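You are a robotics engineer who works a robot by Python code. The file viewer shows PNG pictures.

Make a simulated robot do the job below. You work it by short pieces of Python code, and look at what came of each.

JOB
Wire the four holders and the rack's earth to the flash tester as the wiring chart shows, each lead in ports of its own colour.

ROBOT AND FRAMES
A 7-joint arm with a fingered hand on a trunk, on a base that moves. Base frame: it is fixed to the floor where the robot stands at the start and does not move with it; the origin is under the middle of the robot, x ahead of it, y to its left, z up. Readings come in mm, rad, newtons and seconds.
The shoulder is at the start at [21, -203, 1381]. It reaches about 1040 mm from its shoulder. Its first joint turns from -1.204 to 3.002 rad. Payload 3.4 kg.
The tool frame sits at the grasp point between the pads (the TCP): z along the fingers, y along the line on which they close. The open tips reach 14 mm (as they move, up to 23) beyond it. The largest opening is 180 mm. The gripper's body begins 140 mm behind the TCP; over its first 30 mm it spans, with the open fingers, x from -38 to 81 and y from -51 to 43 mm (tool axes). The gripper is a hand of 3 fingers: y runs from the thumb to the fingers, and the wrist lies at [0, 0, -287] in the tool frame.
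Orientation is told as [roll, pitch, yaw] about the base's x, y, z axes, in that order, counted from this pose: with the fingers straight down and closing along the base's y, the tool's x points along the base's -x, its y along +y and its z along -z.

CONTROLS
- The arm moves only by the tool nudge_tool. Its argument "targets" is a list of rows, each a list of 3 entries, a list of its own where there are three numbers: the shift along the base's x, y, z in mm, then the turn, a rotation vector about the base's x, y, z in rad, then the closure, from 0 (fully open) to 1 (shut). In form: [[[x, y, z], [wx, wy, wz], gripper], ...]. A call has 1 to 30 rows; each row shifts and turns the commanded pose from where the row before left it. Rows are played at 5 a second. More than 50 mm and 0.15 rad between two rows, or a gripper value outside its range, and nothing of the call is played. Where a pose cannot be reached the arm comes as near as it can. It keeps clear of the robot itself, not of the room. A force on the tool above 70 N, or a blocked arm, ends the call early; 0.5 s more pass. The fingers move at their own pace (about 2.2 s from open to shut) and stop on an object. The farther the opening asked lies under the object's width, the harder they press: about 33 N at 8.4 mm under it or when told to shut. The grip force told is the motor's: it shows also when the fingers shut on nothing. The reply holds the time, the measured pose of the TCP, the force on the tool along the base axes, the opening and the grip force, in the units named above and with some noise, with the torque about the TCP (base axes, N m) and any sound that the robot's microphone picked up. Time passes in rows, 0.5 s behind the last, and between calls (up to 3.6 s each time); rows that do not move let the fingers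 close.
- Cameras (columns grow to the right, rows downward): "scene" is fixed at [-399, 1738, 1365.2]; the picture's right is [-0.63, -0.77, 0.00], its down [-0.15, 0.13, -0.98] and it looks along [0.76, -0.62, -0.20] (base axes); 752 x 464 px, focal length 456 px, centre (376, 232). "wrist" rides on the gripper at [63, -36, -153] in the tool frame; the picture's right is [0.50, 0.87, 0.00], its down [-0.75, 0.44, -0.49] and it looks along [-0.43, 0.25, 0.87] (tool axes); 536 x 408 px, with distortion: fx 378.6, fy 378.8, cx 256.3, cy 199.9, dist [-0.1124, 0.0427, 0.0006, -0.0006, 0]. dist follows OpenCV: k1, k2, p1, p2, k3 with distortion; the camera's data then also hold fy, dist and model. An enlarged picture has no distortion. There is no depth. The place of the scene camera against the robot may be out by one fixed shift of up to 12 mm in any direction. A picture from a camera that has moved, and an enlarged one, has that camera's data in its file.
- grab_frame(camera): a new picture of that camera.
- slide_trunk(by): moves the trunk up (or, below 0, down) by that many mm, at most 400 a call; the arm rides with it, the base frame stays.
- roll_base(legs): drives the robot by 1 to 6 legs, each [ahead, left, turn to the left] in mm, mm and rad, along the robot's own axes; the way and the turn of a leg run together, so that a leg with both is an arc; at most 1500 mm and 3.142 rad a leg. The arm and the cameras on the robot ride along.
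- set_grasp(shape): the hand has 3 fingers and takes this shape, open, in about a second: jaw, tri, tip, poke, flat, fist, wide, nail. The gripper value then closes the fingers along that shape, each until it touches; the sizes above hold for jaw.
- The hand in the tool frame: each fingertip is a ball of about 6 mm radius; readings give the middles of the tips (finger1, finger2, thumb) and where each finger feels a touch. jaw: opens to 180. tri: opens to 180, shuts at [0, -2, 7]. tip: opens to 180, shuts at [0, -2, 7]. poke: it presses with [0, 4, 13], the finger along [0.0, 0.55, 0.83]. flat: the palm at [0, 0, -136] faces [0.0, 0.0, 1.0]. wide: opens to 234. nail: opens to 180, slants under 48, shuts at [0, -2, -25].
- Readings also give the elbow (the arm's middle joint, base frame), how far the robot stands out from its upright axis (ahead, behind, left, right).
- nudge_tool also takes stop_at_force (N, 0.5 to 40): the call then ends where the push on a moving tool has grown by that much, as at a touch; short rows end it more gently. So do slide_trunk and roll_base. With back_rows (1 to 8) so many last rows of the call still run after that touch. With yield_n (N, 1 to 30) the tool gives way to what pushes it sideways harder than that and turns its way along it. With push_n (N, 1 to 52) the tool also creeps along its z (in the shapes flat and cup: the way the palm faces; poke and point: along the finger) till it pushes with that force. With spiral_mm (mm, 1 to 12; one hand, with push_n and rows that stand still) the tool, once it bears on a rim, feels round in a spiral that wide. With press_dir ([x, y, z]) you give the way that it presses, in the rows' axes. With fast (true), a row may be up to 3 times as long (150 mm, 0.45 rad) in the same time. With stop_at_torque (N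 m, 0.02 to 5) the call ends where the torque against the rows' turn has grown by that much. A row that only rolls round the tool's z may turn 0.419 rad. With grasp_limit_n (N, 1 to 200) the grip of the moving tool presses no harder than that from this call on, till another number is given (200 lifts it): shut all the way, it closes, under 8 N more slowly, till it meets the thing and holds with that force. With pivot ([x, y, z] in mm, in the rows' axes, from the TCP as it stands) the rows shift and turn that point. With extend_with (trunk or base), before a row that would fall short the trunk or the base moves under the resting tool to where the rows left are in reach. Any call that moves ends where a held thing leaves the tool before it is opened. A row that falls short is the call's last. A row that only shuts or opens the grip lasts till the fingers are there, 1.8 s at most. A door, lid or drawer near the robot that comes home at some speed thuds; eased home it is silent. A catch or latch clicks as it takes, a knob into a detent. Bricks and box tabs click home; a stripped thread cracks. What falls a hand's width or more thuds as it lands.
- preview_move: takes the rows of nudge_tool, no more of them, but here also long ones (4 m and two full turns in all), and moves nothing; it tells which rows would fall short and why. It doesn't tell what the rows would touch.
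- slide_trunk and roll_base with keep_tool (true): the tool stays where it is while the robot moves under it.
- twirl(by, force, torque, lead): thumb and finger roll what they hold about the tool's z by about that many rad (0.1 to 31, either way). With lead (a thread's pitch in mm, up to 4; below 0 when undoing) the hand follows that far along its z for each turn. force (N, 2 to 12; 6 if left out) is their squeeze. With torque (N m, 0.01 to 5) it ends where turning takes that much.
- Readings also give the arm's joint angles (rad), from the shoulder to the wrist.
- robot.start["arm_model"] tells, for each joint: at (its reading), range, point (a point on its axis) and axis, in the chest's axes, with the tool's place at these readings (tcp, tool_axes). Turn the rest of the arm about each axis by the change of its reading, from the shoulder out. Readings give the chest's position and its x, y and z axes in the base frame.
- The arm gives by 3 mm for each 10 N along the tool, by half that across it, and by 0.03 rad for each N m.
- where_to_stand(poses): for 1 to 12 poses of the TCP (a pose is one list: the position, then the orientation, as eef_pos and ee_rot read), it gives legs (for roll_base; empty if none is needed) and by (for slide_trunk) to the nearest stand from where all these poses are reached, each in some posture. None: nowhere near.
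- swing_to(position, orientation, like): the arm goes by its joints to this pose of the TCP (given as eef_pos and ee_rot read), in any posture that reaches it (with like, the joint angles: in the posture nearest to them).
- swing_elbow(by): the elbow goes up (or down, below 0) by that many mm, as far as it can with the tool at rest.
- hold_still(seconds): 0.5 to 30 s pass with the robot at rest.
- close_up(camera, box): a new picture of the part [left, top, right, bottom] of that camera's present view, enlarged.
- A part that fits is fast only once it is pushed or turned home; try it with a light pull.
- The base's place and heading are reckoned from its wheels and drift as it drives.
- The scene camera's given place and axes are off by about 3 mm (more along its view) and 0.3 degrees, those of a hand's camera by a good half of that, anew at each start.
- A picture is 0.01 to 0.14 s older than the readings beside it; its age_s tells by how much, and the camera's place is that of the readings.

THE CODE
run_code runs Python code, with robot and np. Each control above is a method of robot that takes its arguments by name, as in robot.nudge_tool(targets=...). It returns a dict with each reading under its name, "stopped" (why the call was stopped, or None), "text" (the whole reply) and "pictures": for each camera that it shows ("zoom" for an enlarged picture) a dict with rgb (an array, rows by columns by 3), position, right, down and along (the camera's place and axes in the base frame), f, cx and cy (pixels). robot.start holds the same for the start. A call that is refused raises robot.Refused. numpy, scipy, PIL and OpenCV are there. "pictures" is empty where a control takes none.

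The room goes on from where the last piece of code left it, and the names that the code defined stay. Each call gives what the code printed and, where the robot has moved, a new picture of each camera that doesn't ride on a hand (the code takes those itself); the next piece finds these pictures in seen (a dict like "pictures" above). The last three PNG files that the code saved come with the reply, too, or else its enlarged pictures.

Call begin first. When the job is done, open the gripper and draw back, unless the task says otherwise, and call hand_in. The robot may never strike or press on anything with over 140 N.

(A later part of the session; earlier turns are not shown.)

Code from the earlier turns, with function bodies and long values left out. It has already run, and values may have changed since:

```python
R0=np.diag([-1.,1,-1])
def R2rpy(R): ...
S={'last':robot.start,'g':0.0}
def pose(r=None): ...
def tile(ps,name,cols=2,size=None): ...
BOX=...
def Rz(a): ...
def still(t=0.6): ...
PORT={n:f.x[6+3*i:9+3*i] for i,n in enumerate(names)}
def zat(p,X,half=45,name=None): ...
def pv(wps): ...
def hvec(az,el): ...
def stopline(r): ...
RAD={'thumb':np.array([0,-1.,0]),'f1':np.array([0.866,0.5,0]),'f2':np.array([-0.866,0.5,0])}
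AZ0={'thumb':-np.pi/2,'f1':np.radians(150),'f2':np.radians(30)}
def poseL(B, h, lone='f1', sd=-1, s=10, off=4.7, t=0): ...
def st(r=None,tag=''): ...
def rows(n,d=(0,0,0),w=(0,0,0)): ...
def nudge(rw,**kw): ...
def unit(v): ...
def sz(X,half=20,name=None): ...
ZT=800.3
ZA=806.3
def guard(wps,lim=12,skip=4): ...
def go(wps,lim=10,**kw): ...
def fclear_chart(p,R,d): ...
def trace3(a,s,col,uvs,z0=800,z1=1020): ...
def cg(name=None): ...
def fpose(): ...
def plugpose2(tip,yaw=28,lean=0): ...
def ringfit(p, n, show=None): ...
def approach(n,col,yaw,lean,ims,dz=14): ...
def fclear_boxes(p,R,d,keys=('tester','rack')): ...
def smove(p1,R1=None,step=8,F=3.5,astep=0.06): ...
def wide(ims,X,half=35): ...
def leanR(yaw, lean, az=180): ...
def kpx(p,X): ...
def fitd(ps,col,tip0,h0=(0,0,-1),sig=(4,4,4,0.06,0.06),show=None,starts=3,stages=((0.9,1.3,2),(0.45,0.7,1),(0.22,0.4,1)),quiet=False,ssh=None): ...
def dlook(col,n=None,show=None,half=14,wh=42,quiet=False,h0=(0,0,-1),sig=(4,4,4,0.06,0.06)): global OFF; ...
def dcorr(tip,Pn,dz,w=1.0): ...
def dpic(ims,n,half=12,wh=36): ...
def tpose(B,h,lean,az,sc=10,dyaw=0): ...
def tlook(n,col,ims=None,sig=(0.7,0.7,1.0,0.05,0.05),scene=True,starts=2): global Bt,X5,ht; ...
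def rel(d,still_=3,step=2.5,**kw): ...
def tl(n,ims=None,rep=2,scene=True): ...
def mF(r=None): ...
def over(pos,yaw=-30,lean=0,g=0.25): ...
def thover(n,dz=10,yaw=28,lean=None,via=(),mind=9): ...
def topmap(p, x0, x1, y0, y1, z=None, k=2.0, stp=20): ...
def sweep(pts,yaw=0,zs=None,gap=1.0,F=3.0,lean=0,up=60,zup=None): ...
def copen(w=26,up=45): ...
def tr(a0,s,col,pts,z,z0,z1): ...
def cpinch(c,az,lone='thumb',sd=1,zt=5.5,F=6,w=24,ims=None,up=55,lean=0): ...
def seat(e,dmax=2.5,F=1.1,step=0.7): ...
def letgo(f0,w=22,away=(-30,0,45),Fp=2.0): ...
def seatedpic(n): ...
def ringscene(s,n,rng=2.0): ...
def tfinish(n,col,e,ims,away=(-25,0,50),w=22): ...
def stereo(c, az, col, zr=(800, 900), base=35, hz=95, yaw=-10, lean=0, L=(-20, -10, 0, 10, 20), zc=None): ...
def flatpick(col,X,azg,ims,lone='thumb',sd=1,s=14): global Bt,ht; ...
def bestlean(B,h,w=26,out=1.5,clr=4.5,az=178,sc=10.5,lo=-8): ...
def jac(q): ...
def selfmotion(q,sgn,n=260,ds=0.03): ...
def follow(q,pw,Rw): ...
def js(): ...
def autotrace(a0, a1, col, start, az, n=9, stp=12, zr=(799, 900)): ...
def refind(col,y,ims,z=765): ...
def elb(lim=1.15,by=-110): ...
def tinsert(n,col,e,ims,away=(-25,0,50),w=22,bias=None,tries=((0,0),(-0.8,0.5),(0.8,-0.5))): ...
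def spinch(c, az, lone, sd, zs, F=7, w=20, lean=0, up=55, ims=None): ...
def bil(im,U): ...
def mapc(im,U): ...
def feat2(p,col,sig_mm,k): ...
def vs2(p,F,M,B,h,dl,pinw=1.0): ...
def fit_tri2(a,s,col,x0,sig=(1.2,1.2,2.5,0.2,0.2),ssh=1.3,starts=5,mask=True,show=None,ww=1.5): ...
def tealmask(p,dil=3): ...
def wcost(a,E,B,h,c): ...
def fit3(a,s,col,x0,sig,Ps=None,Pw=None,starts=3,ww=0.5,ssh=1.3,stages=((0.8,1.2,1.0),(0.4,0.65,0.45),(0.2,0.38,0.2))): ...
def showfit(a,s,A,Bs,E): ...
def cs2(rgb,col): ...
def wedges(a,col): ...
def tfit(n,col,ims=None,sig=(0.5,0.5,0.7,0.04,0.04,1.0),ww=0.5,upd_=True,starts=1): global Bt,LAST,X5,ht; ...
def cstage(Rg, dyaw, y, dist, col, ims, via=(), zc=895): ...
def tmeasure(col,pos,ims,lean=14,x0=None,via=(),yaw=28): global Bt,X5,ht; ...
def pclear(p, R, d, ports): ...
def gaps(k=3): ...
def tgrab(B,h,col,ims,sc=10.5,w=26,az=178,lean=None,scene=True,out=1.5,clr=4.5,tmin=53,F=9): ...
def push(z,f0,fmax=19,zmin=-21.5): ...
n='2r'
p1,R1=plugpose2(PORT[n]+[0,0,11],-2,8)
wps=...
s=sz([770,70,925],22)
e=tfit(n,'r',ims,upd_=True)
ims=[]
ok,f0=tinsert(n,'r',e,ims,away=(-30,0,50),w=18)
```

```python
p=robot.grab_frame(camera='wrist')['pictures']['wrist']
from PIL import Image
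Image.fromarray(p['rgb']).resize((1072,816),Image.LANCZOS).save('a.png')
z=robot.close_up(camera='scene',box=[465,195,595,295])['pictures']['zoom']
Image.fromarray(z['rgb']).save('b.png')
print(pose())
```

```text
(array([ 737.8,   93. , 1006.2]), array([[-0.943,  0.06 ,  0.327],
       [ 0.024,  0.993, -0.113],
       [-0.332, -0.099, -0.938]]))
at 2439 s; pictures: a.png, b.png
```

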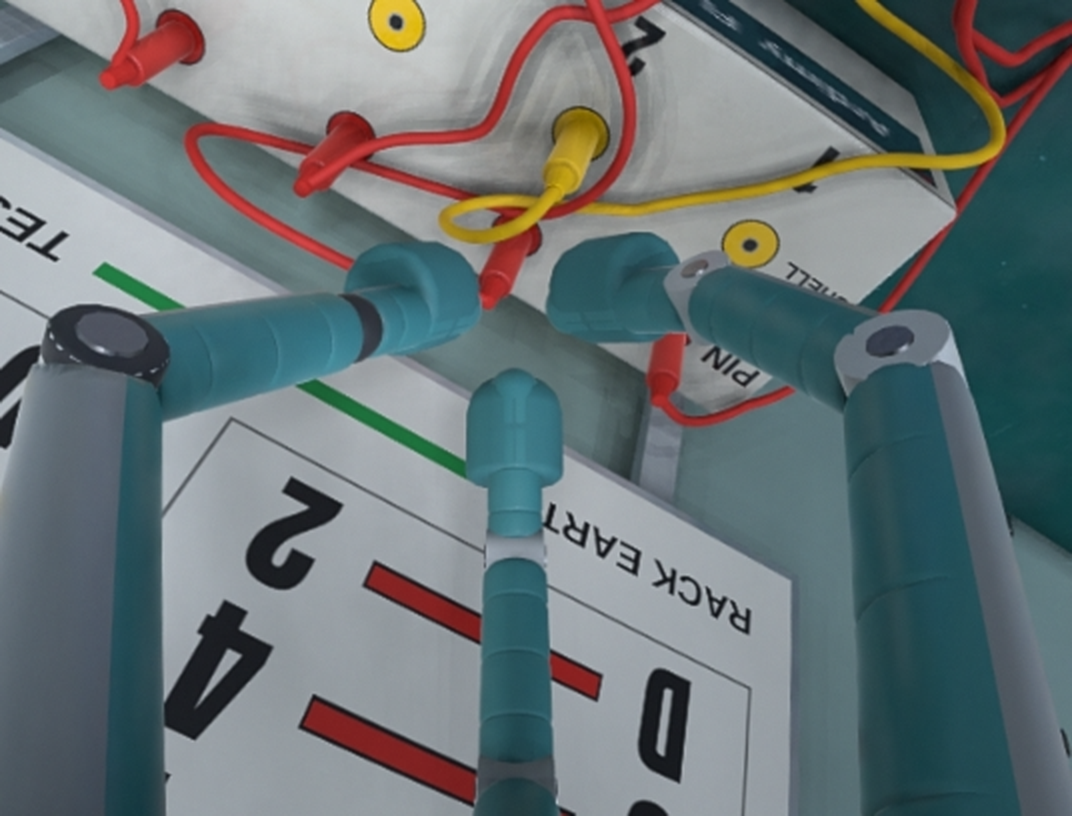

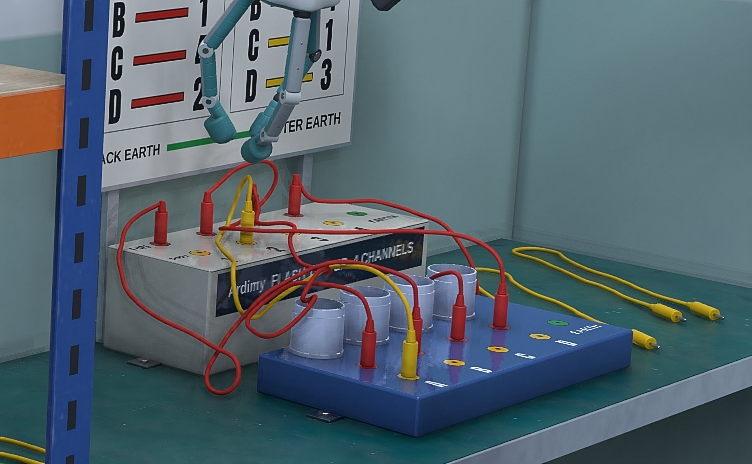

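```python
ims=[]
go([((690,60,1050),leanR(0,10)),((660,-60,1060),leanR(0,0))])
print(js())
p1=cg()
go([((600,-200,1040),leanR(0,0))])
print(js())
p2=cg()
from PIL import Image
a=Image.fromarray(p1['rgb']).resize((964,734),Image.LANCZOS); b=Image.fromarray(p2['rgb']).resize((964,734),Image.LANCZOS)
W=Image.new('RGB',(1928,734)); W.paste(a,(0,0)); W.paste(b,(964,0)); W.save('w.png')
```

```text
[660.0, -60.4, 1060.2] elbow [346.0, -256.1, 1340.8] [1.391, 0.911, -1.405, 1.773, 1.461, -1.616, -0.723] None
None
[598.0, -198.8, 1040.1] elbow [251.3, -323.2, 1347.8] [1.306, 1.213, -1.386, 1.847, 1.457, -1.536, -0.944] None
None
at 2443 s; pictures: scene, w.png
```

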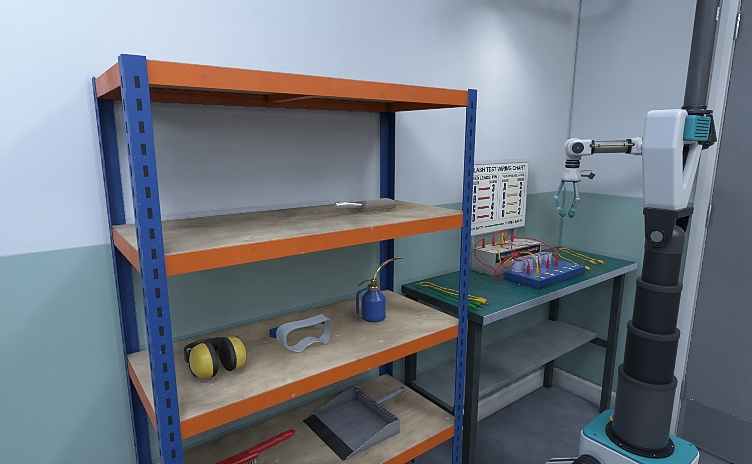

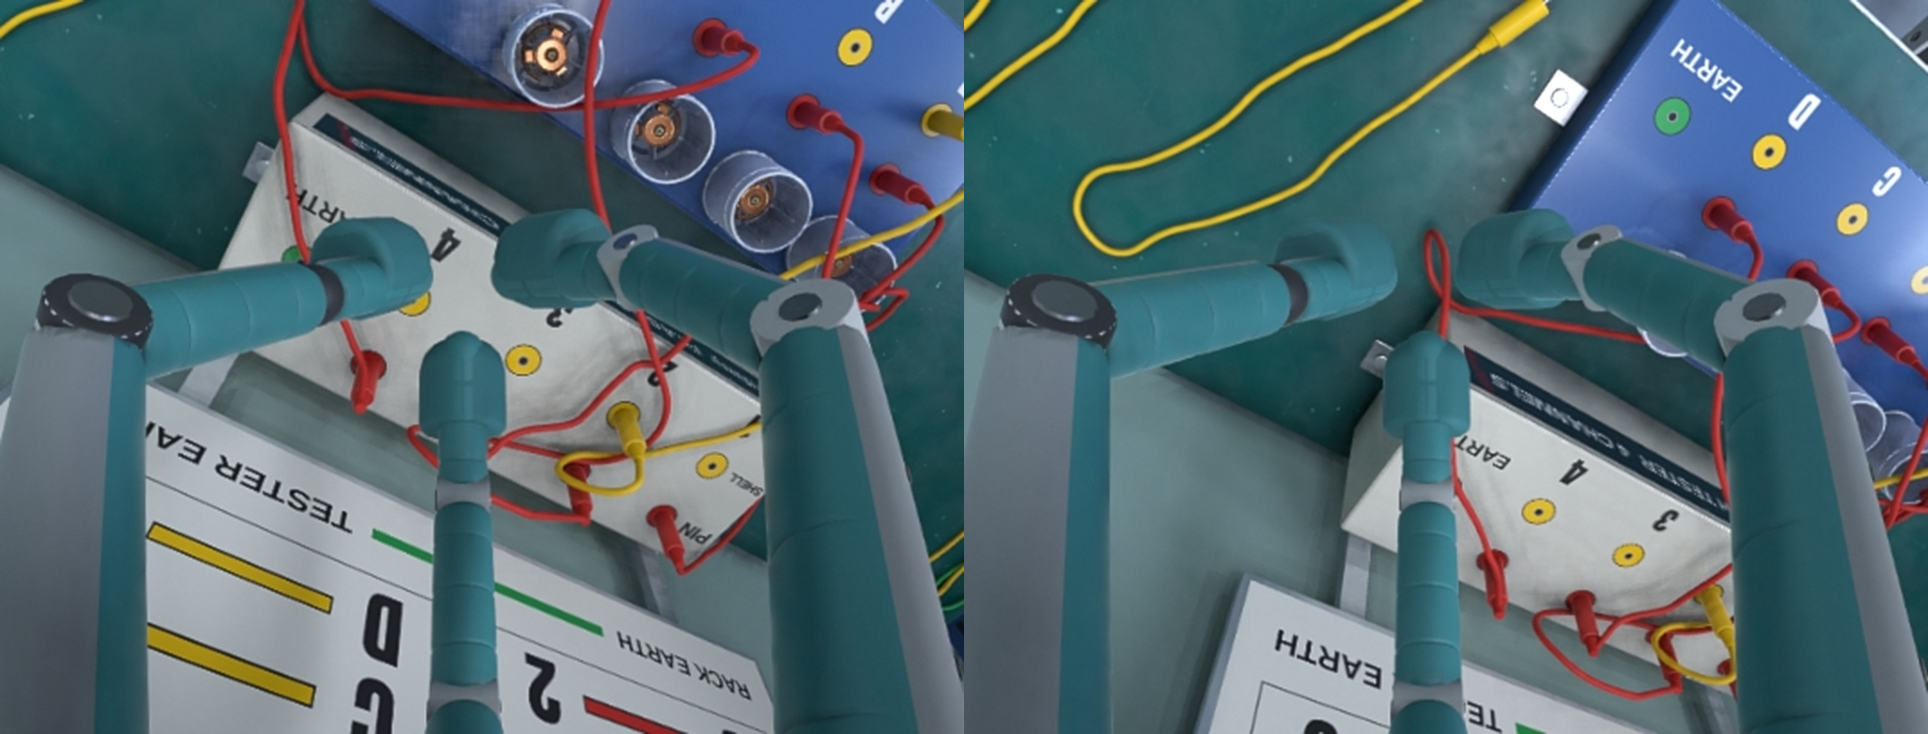

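```python
import dis
go([((680,-190,1020),leanR(0,8))],g=1-90/180,step=25); still(0.6); a0=cg()
go([((680,-120,1020),leanR(0,8))],step=25); still(0.6); a1=cg()
tile([np.asarray(Image.fromarray(a0['rgb']).resize((964,734),Image.LANCZOS)),np.asarray(Image.fromarray(a1['rgb']).resize((964,734),Image.LANCZOS))],'w.png',2)
js()
```

```text
[679.7, -119.8, 1022.4] elbow [311.2, -283.1, 1327.7] [1.307, 1.028, -1.424, 1.785, 1.318, -1.419, -0.81] None
at 2447 s; pictures: scene, w.png
```

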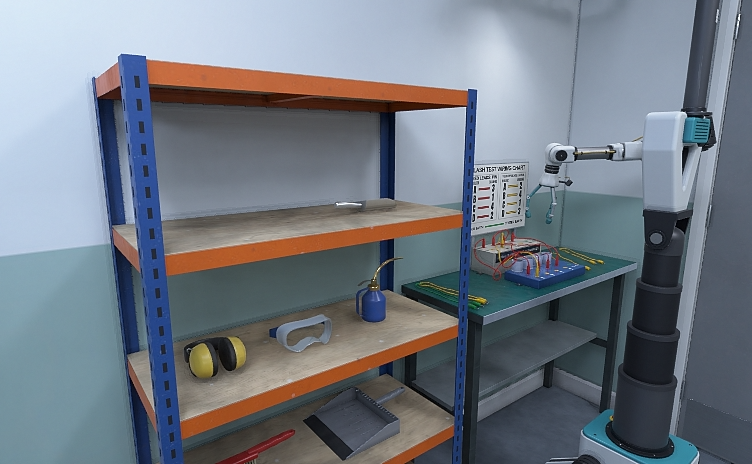

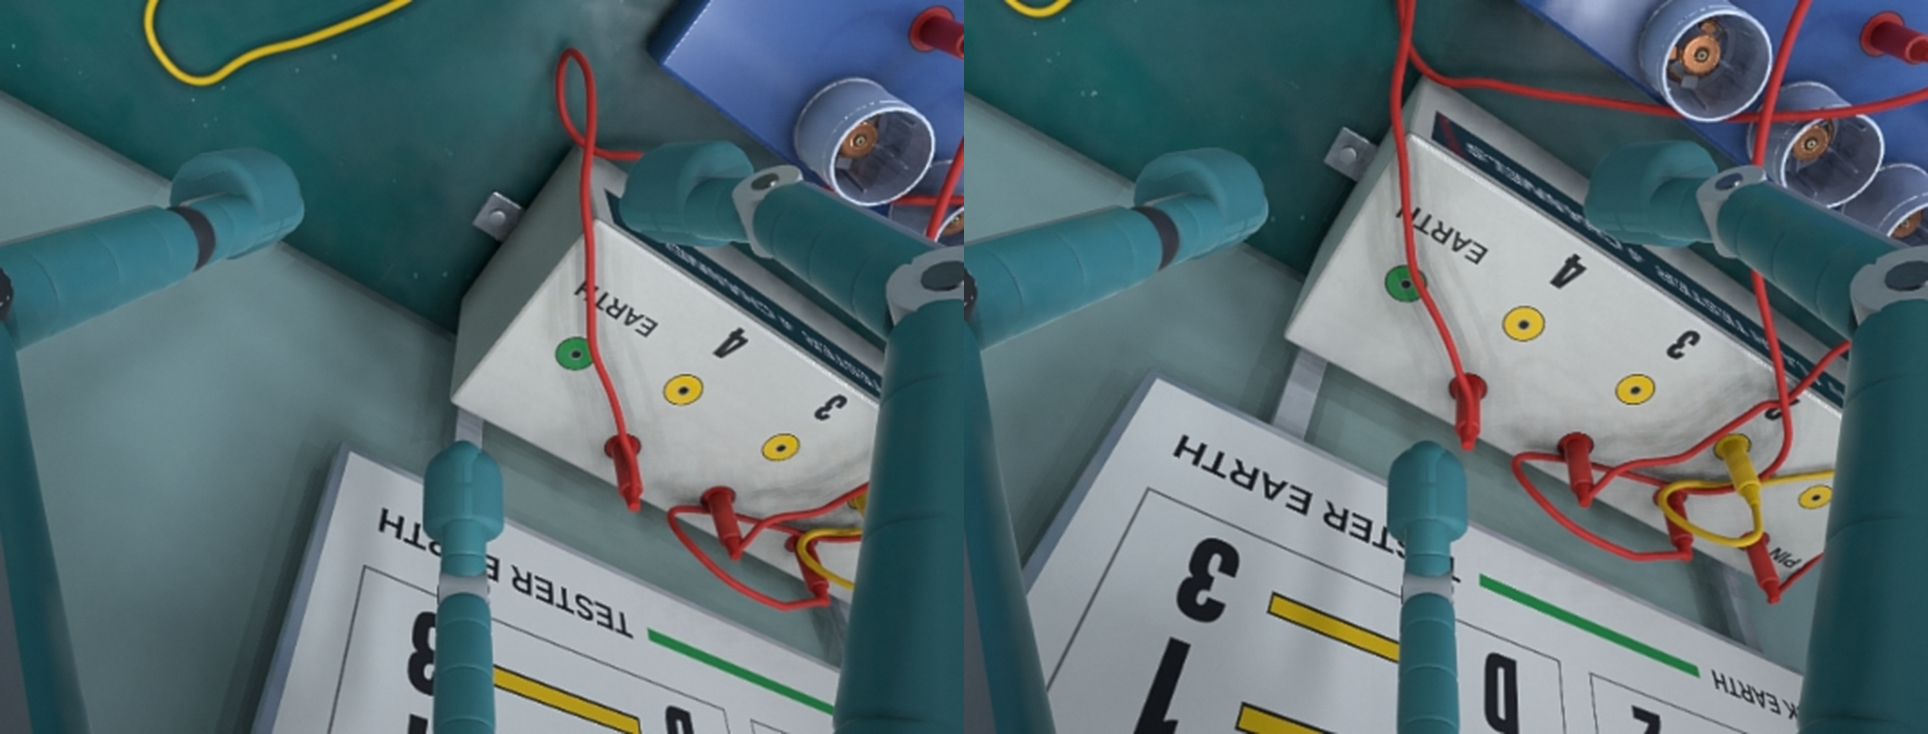

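```python
k=964/536
uv=[(617,420),(605,385),(594,355),(591,320),(591,280),(589,240),(586,200),(589,160),(591,120),(588,75),(572,50),(561,80),(570,125),(605,155)]
T=trace3(a0,a1,'r',[(u/k,v/k) for u,v in uv],z0=799,z1=960)
print(PORT['Tg'],PORT['4r'],PORT['4y'])
```

```text
(np.int64(345), np.int64(238)) [[759.6, -65.8, 914.3]]
(np.int64(337), np.int64(212)) [[739.5, -89.6, 915.5], [733.0, -95.8, 926.8]]
(np.int64(331), np.int64(198)) [[730.9, -101.8, 914.8]]
(np.int64(328), np.int64(177)) [[717.5, -114.0, 911.3]]
(np.int64(328), np.int64(160)) [[705.6, -122.3, 909.8]]
(np.int64(327), np.int64(133)) [[690.4, -133.2, 901.5]]
(np.int64(325), np.int64(111)) [[677.5, -143.8, 898.4]]
(np.int64(328), np.int64(83)) [[676.0, -134.2, 825.7], [662.0, -150.5, 885.2]]
(np.int64(328), np.int64(66)) [[653.9, -154.9, 873.4]]
(np.int64(327), np.int64(43)) []
(np.int64(322), np.int64(32)) []
(np.int64(311), np.int64(44)) [[658.7, -162.8, 805.2]]
(np.int64(316), np.int64(70)) [[673.0, -148.7, 819.7]]
(np.int64(330), np.int64(83)) [[673.4, -134.6, 832.6], [660.0, -150.8, 890.5]]
[ 741.894 -103.659  901.612] [777.925 -48.881 901.653] [731.904 -47.198 901.522]
at 2447 s; pictures: none, as the robot has not moved
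```

```python
Rv=leanR(0,0)
S['g']=0.985; nudge(rows(7),grasp_limit_n=4)
print([round(fclear_boxes(np.array([666.,y,897]),Rv,1),1) if np.isscalar(fclear_boxes(np.array([666.,y,897]),Rv,1)) else fclear_boxes(np.array([666.,y,897]),Rv,1) for y in (-180,-140,-110,-95)])
```

```text
[{'tester': 21.8, 'rack': 71.1, 'holders': 109.3}, {'tester': -5.4, 'rack': 58.3, 'holders': 75.2}, {'tester': -5.2, 'rack': 57.7, 'holders': 53.7}, {'tester': -4.9, 'rack': 57.3, 'holders': 45.5}]
at 2452 s; pictures: scene
```

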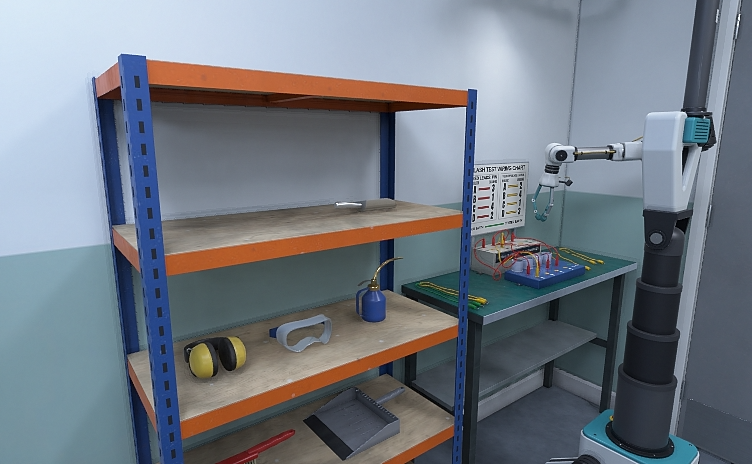

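```python
ims=[]
go([((712,-160,960),Rv)],step=20)
smove((712,-160,918.5),Rv,step=8,F=2.5); print(fpose()[0])
smove((700,-104,918.0),Rv,step=5,F=2.5); print(fpose()[0], S['last']['stopped'])
smove((700,-112,940),Rv,step=6,F=2.5)
go([((680,-190,1020),leanR(0,8))],g=1-90/180,step=25); still(0.6); a0=cg()
go([((680,-120,1020),leanR(0,8))],step=25); still(0.6); a1=cg()
tile([np.asarray(Image.fromarray(a0['rgb']).resize((964,734),Image.LANCZOS)),np.asarray(Image.fromarray(a1['rgb']).resize((964,734),Image.LANCZOS))],'w.png',2)
```

```text
[ 711.484 -160.247  917.263]
[ 697.288 -103.484  917.2  ] None
at 2464 s; pictures: scene, w.png
```

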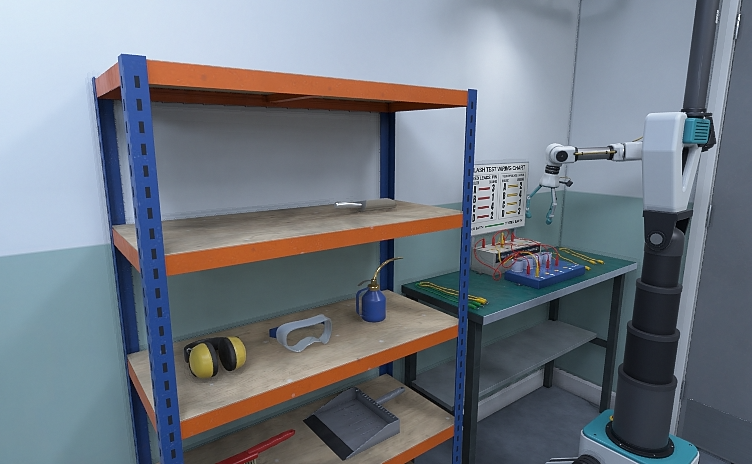

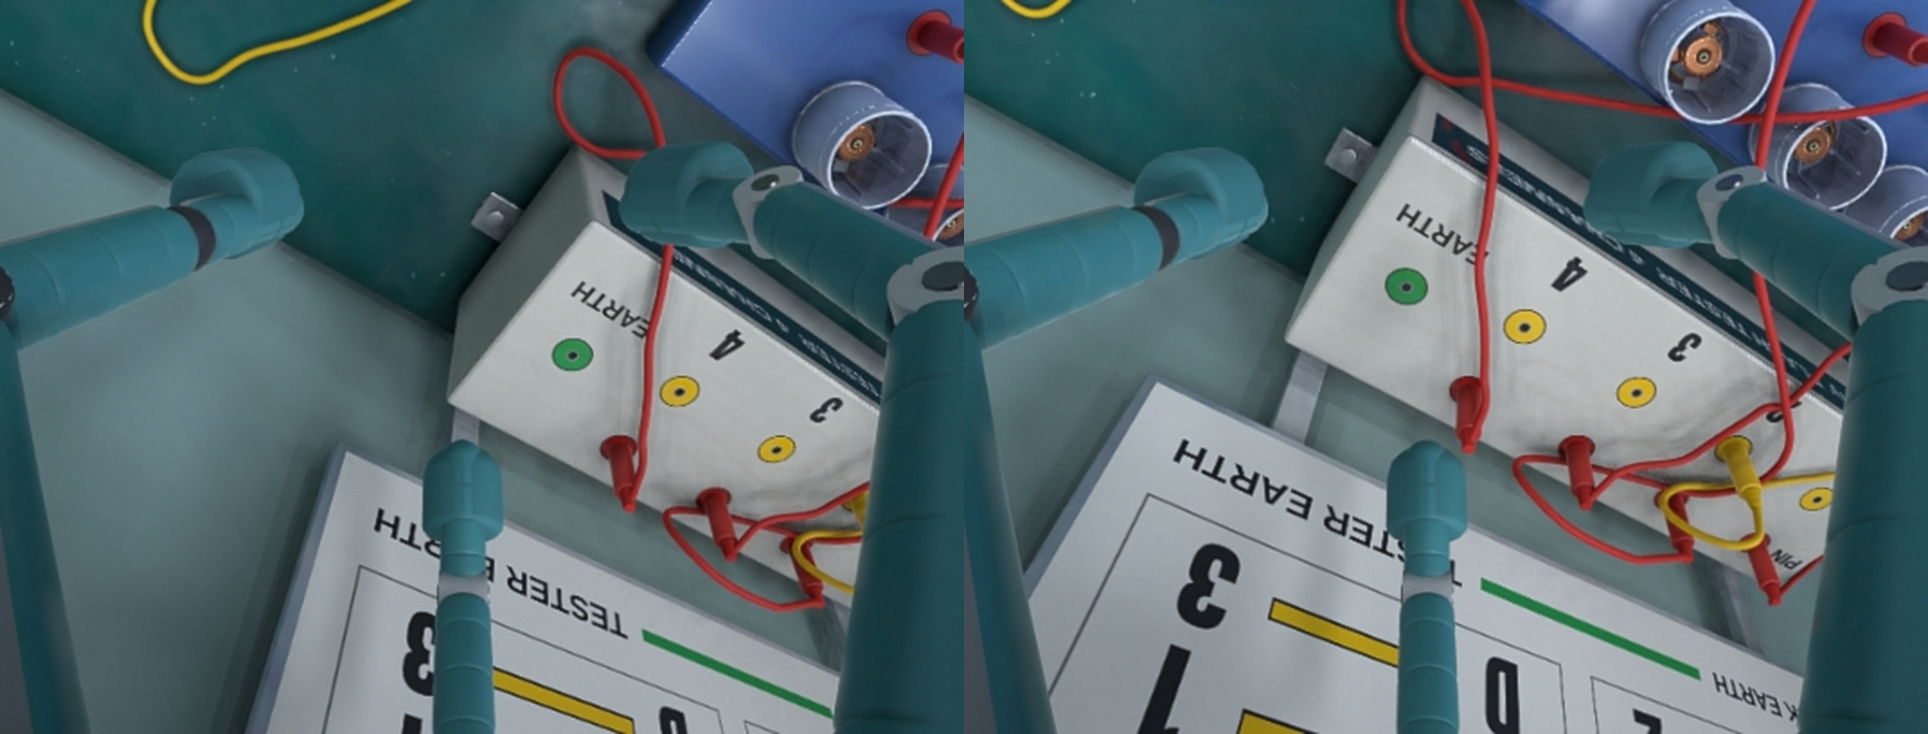

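```python
for y in (350,420,480,540):
    for z in (1000,):
        w=[(np.array([600,0,1060.]),leanR(0,0)),(np.array([540,250,1040.]),leanR(10,0)),(np.array([520,y,z]),leanR(20,0)),(np.array([520,y,830]),leanR(20,0))]
        print(y,z,pv(w)[:200],guard(w))
```

```text
350 1000 every row is in reach (123.19709631500007, 'chart', array([ 640.,  -60., 1039.]))
420 1000 every row is in reach (123.19709631500007, 'chart', array([ 640.,  -60., 1039.]))
480 1000 every row is in reach (64.98176303369553, 'shelf', array([520., 480., 830.]))
540 1000 every row is in reach (4.978926885467786, 'shelf', array([520., 540., 887.]))
at 2464 s; pictures: scene
```

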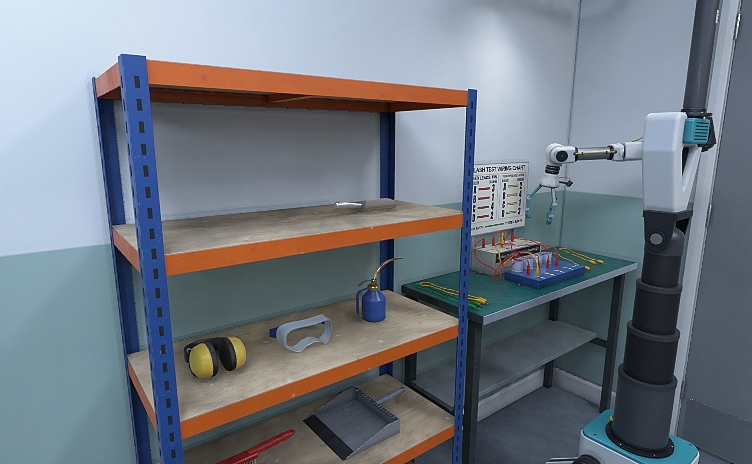

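```python
go([(np.array([600,0,1060.]),leanR(0,0)),(np.array([560,250,1040.]),leanR(10,0)),(np.array([600,420,990]),leanR(20,0))],g=1-110/180,step=35); still(0.6); a0=cg(); js()
go([(np.array([520,440,960]),leanR(20,0))],step=30); still(0.6); a1=cg(); js()
tile([np.asarray(Image.fromarray(a0['rgb']).resize((964,734),Image.LANCZOS)),np.asarray(Image.fromarray(a1['rgb']).resize((964,734),Image.LANCZOS))],'w.png',2)
tile([topmap(a0,440,860,250,620,k=2.2),topmap(a1,440,860,250,620,k=2.2)],'t.png',2)
```

```text
[600.3, 421.3, 991.9] elbow [462.9, 75.2, 1291.3] [1.349, -0.04, -1.559, 1.433, 1.344, -1.553, -0.445] None
[519.5, 439.1, 958.2] elbow [458.4, 75.2, 1267.1] [1.283, -0.047, -1.627, 1.616, 1.278, -1.548, -0.253] None
at 2472 s; pictures: scene, w.png, t.png
```

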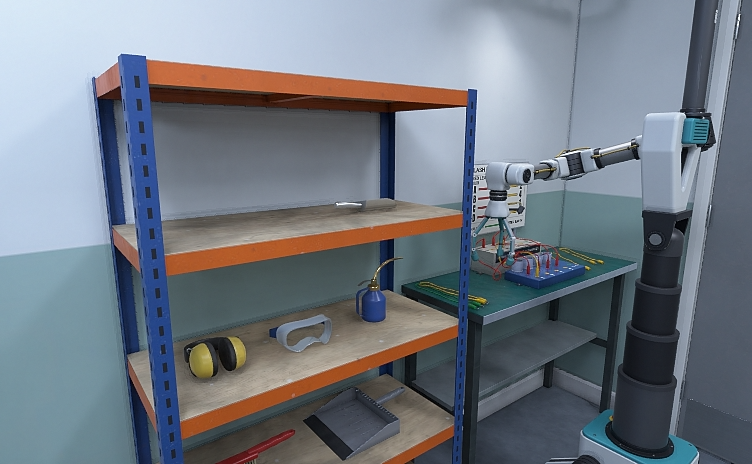

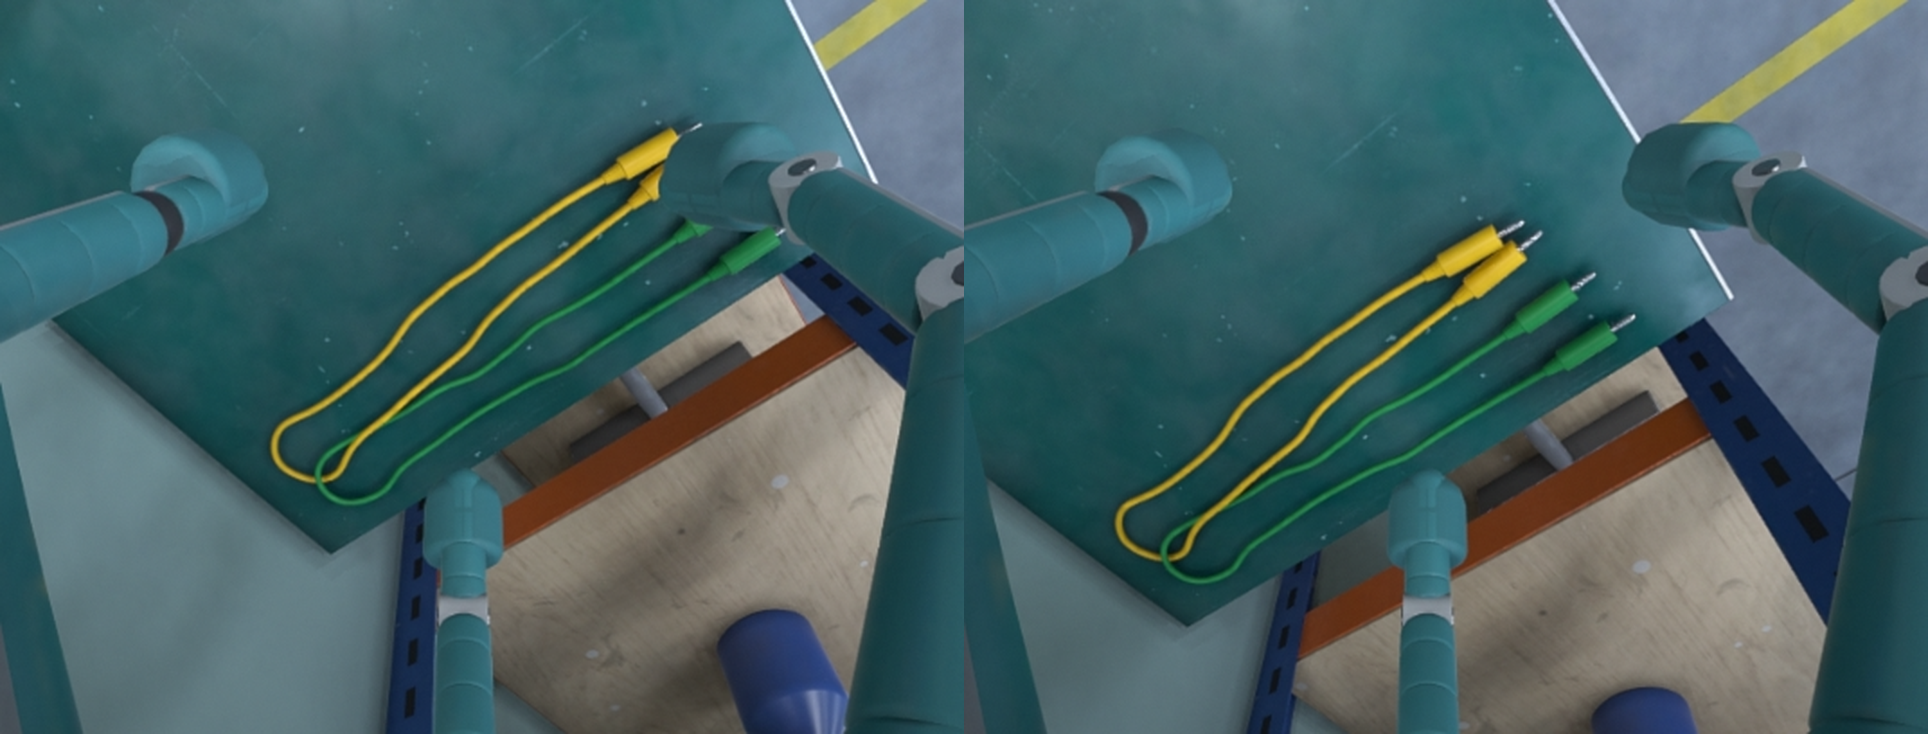

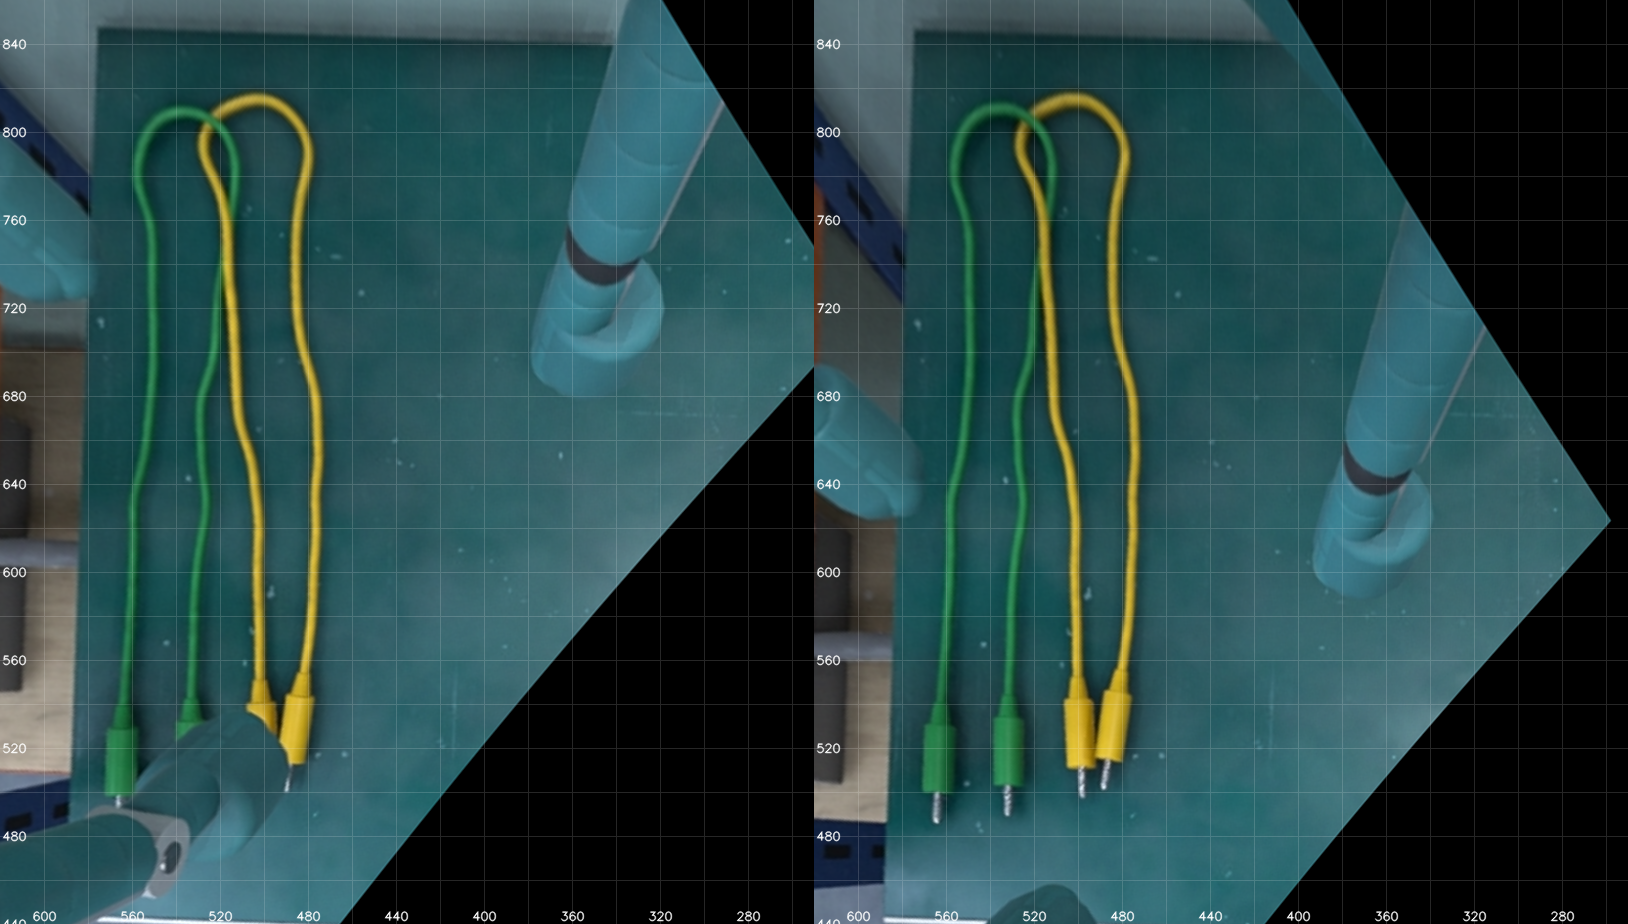

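```python
go([(np.array([700,450,930]),leanR(20,0))],step=30); still(0.6); a0=cg(); js()
z=zat(a0,np.array([775,518,803.]),60)
Image.fromarray(z['rgb']).resize((1072,816),Image.LANCZOS).save('a.png')
```

```text
Traceback (most recent call last):
  File "code255", line 1, in <module>
    go([(np.array([700,450,930]),leanR(20,0))],step=30); still(0.6); a0=cg(); js()
    ~~^^^^^^^^^^^^^^^^^^^^^^^^^^^^^^^^^^^^^^^^^^^^^^^^^
  File "code48", line 15, in go
    if 'fall short' in t: raise RuntimeError(t)
                          ^^^^^^^^^^^^^^^^^^^^^
RuntimeError: would fall short: row 1 (row 1: joint 2 at its end (1 is at the shoulder); short by 8.0 mm and 0.0 rad; the last pose is in reach with the trunk moved by -50.0 mm; with extend_with the robot looks for a place from which the rows are in reach)
at 2472 s; pictures: scene
```

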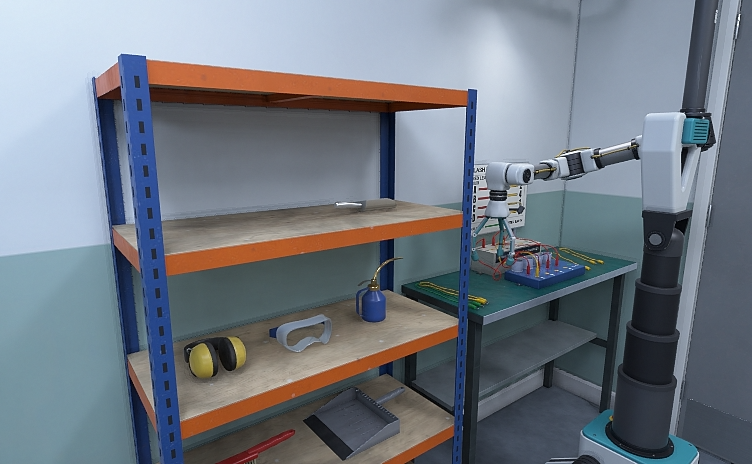

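```python
z=zat(a1,np.array([775,518,803.]),36)
Image.fromarray(z['rgb']).resize((1072,816),Image.LANCZOS).save('a.png')
print(AZ0,RAD); print(robot.start['arm_model'] if 0 else '', [j['range'] for j in robot.start['arm_model']['joints']] if 'joints' in robot.start['arm_model'] else robot.start['arm_model'].keys())
```

```text
{'thumb': -1.5707963267948966, 'f1': np.float64(2.6179938779914944), 'f2': np.float64(0.5235987755982988)} {'thumb': array([ 0., -1.,  0.]), 'f1': array([0.866, 0.5  , 0.   ]), 'f2': array([-0.866,  0.5  ,  0.   ])}
 dict_keys(['at', 'range', 'point', 'axis', 'slides', 'tcp', 'tool_axes'])
at 2472 s; pictures: a.png
```

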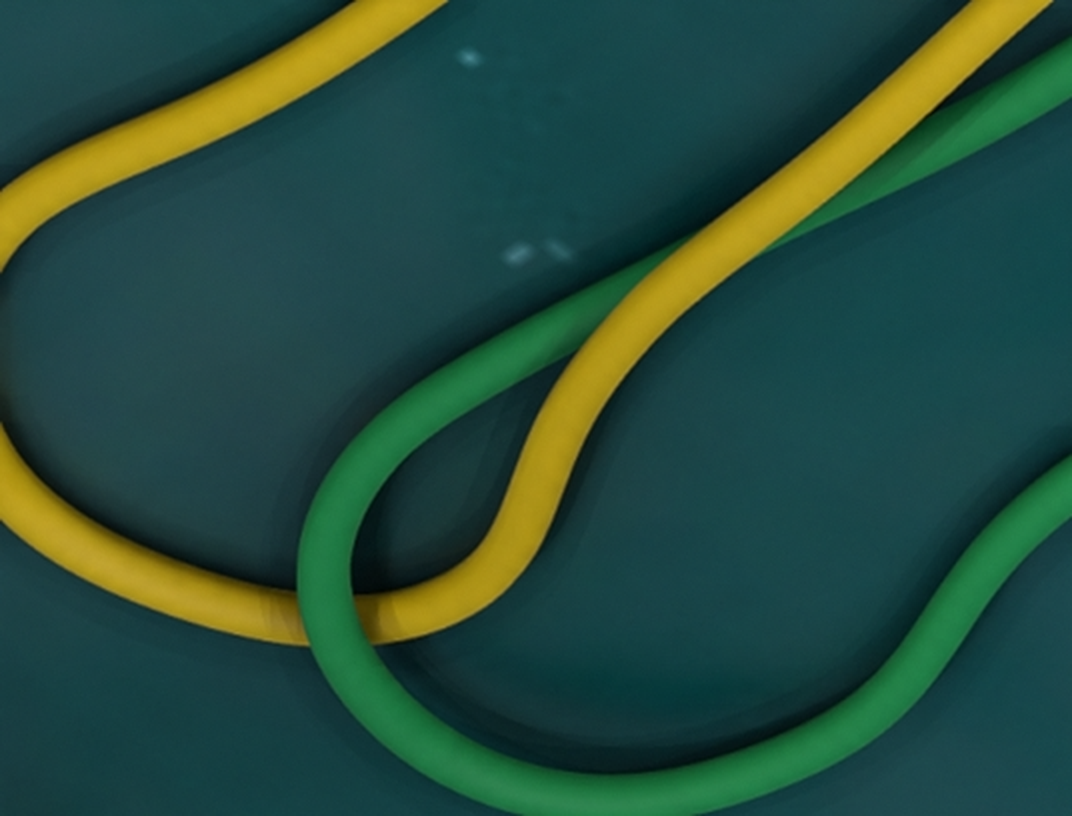

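```python
print(BOX); print(robot.start['arm_model']['range'])
for (x,y) in ((527,500),(520,531),(570,500)):
    for lone,sd in (('thumb',1),('f1',-1)):
        pg,Rg=poseL(np.array([x+14,y,ZA]),hvec(np.pi,0),lone,sd,14)
        w=[(pg+[0,0,85],Rg),(pg,Rg)]
        print(x,y,lone,np.degrees(R2rpy(Rg)).round(),pv(w)[:150],guard(w))
```

```text
{'table': ([410, -515, 760], [860, 595, 801]), 'rack': ([468, -135, 800], [640, 211, 838]), 'tester': ([683, -140, 800], [812, 202, 902]), 'chart': ([807, -185, 950], [860, 250, 1260]), 'backwall': ([845, -600, 0], [1000, 2000, 2500]), 'rightwall': ([-1000, -700, 0], [1000, -535, 2500]), 'shelf': ([420, 610, 0], [860, 1600, 1700]), 'holders': ([582, -63, 800], [630, 183, 882])}
[[-1.15192, 2.96706], [-0.40143, 2.56563], [-2.56563, 2.56563], [0.03491, 2.51327], [-2.86234, 2.86234], [-2.00713, 2.00713], [-3.00197, 3.00197]]
527 500 thumb [ 0.  0. -0.] every row is in reach (40.28841837516552, 'shelf', array([527., 505., 816.]))
527 500 f1 [  0.   0. -60.] every row is in reach (49.681659711264615, 'shelf', array([527., 495., 816.]))
520 531 thumb [ 0.  0. -0.] every row is in reach (9.290847901481015, 'shelf', array([520., 536., 901.]))
520 531 f1 [  0.   0. -60.] every row is in reach (18.680766441692413, 'shelf', array([520., 526., 816.]))
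570 500 thumb [ 0.  0. -0.] every row is in reach (40.28398944631124, 'shelf', array([570., 505., 816.]))
570 500 f1 [  0.   0. -60.] every row is in reach (49.677570532720324, 'shelf', array([570., 495., 816.]))
at 2472 s; pictures: scene
```

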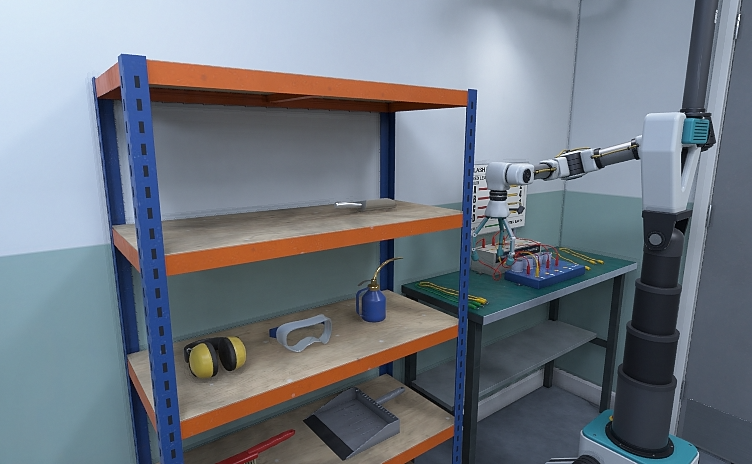

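```python
Rf=Rz(np.radians(-60))@R0
go([(np.array([580,465,870.]),Rf)],g=1-44/180,step=25); still(0.8)
print({k:v for k,v in S['last'].items() if 'tip' in k or 'finger' in k}); print(S['last'].keys())
a0=cg()
tile([topmap(a0,480,680,400,590,k=4)],'t.png',1)
```

```text
{'fingertips': [[24.1, 13.2, 7.0], [-25.5, 13.8, 6.4], [0.3, -28.5, 7.0]]}
dict_keys(['stopped', 'text', 'time', 'eef_pos', 'ee_rot', 'force', 'mean force', 'torque', 'width', 'grip_force', 'shape', 'fingertips', 'joint angles', 'elbow', 'trunk travel left (down, up)', 'robot x, y, heading', 'stands out', 'chest position', 'chest axes', 'pictures'])
at 2476 s; pictures: scene, t.png
```

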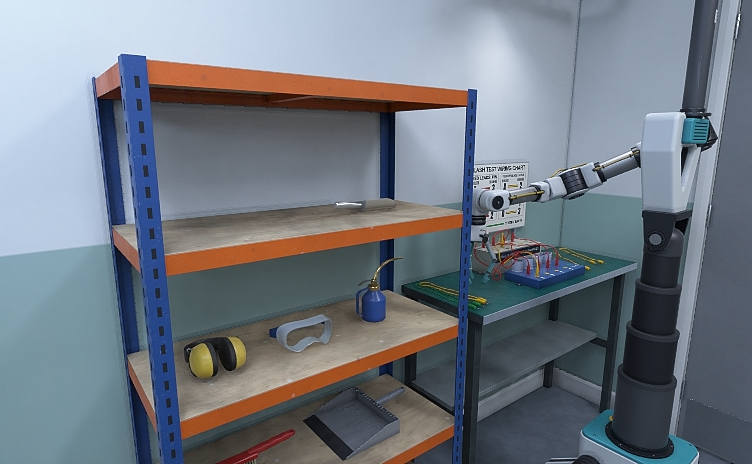

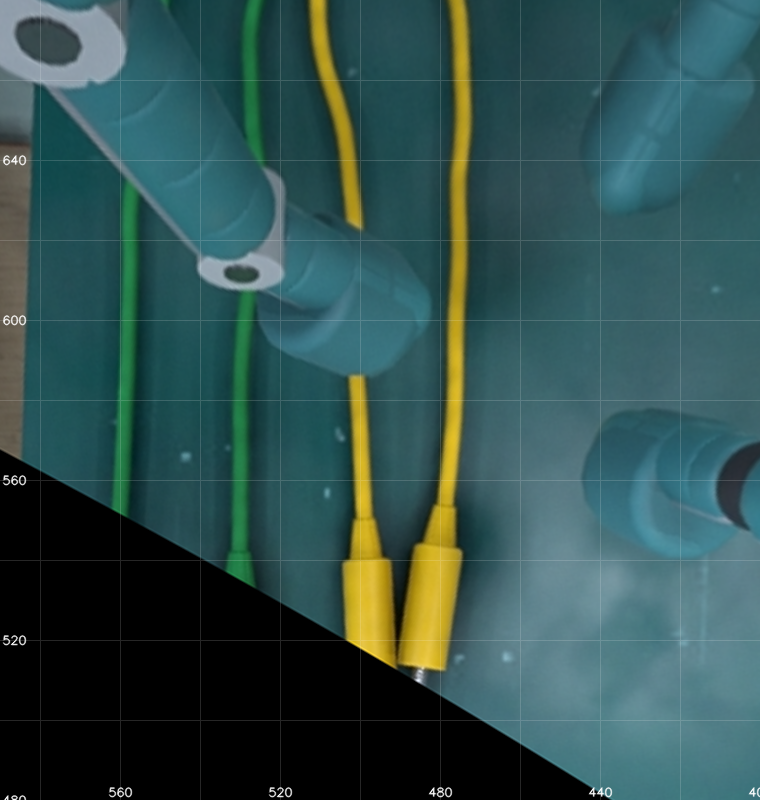

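```python
ims=[]
zz=ZT+14.3+0.8
smove((576,459.5,zz+7),Rf,step=8,F=2.5)
p,_=fpose(); rel(np.array([576,459.5,zz])-p,still_=2,stop_at_force=2.0); st(tag='down')
ims.append(cg()['rgb'])
for d in ((-12,-12,0),(-18,-16,0),(-12,-30,0),(0,-20,0)):
    r=rel(d,still_=1,step=4,stop_at_force=3)
    if r['stopped']: print(stopline(r)); break
ims.append(cg()['rgb'])
rel([0,6,0],still_=0); rel([0,0,40],still_=1,step=6,stop_at_force=3)
go([(np.array([520,440,930]),leanR(0,0))],g=1-110/180,step=30); still(0.6); a1=cg()
tile(ims,'w.png',2)
tile([topmap(a1,440,860,330,620,k=2.2)],'t.png',1)
```

```text
down [577.3, 459.1, 815.4] mF [-0.06, -0.03, -0.06] w 44.4 gf 0.2 tips [[24.1, 13.2, 7.0], [-25.5, 13.8, 6.4], [0.3, -28.5, 7.0]] touch None []
at 2494 s; pictures: scene, w.png, t.png
```

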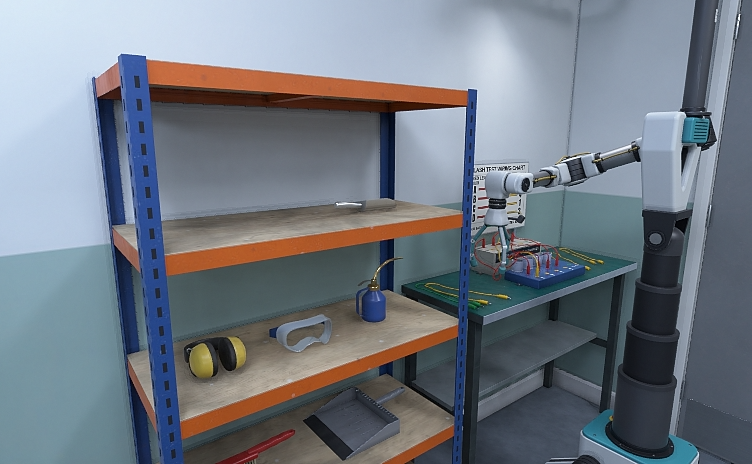

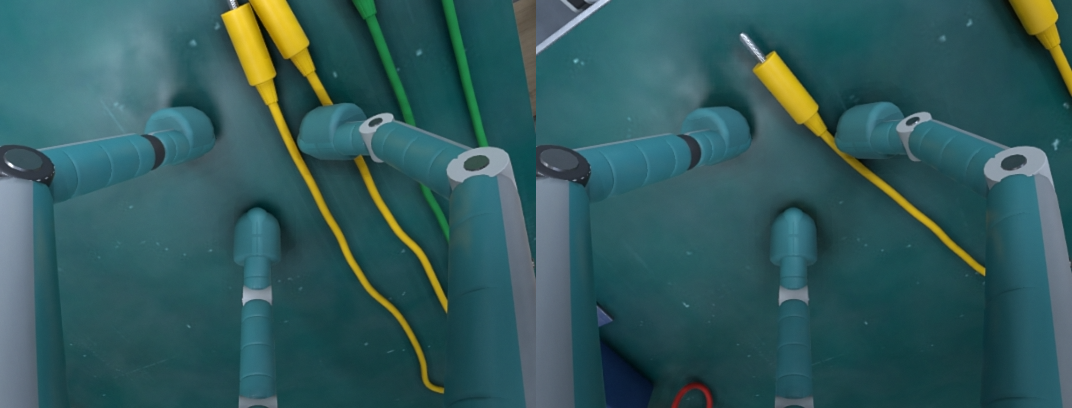

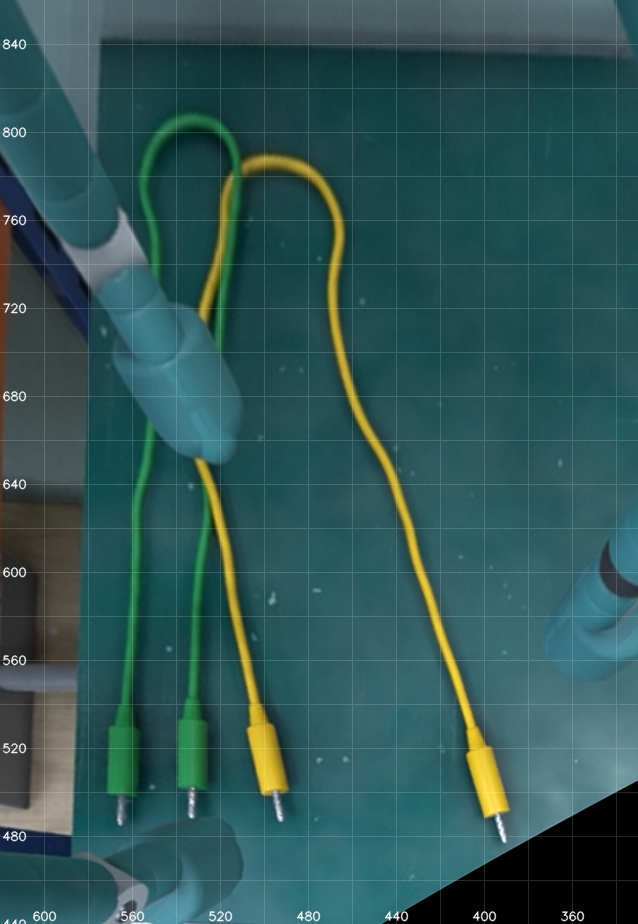

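```python
def fsweep(pts,yaw=-60,fing=0,w=44,gap=0.8,zs=None,ims=None,back=5):
    R=Rz(np.radians(yaw))@R0; zz=(ZT if zs is None else zs)+14.3+gap
    off=R@(RAD[('f1','f2','thumb')[fing]]*(w/2+6)); P=[np.array([p[0]-off[0],p[1]-off[1],zz]) for p in pts]
    go([(P[0]+[0,0,45],R)],g=1-w/180,step=25); nudge(rows(3))
    smove(P[0]+[0,0,7],R,step=8,F=2.5)
    if S['last']['stopped']: raise RuntimeError('stopped')
    p,_=fpose(); rel(P[0]-p,still_=2,stop_at_force=2.0); print('down F',S['last'].get('mean force'))
    if ims is not None: ims.append(cg()['rgb'])
    for a_,b_ in zip(P[:-1],P[1:]):
        r=rel(b_-a_,still_=1,step=4,stop_at_force=3)
        if r['stopped']: print(stopline(r)); break
    if ims is not None: ims.append(cg()['rgb'])
    rel(-unit(P[-1]-P[-2])*back,still_=0); rel([0,0,40],still_=1,step=6,stop_at_force=3)
def lview(x=520,y=440,z=930,yaw=10,rng=(420,860,280,620),k=2.0):
    go([(np.array([x,y,z],float),leanR(yaw,0))],g=1-130/180,step=30); still(0.6); a=cg()
    return a,topmap(a,*rng,k=k)
ims=[]
fsweep([(562,519),(556,500),(556,462)],ims=ims)
a1,t=lview(); tile(ims,'w.png',2); tile([t],'t.png',1)
```

```text
down F [-0.07, -0.04, -0.61]
at 2511 s; pictures: scene, w.png, t.png
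```

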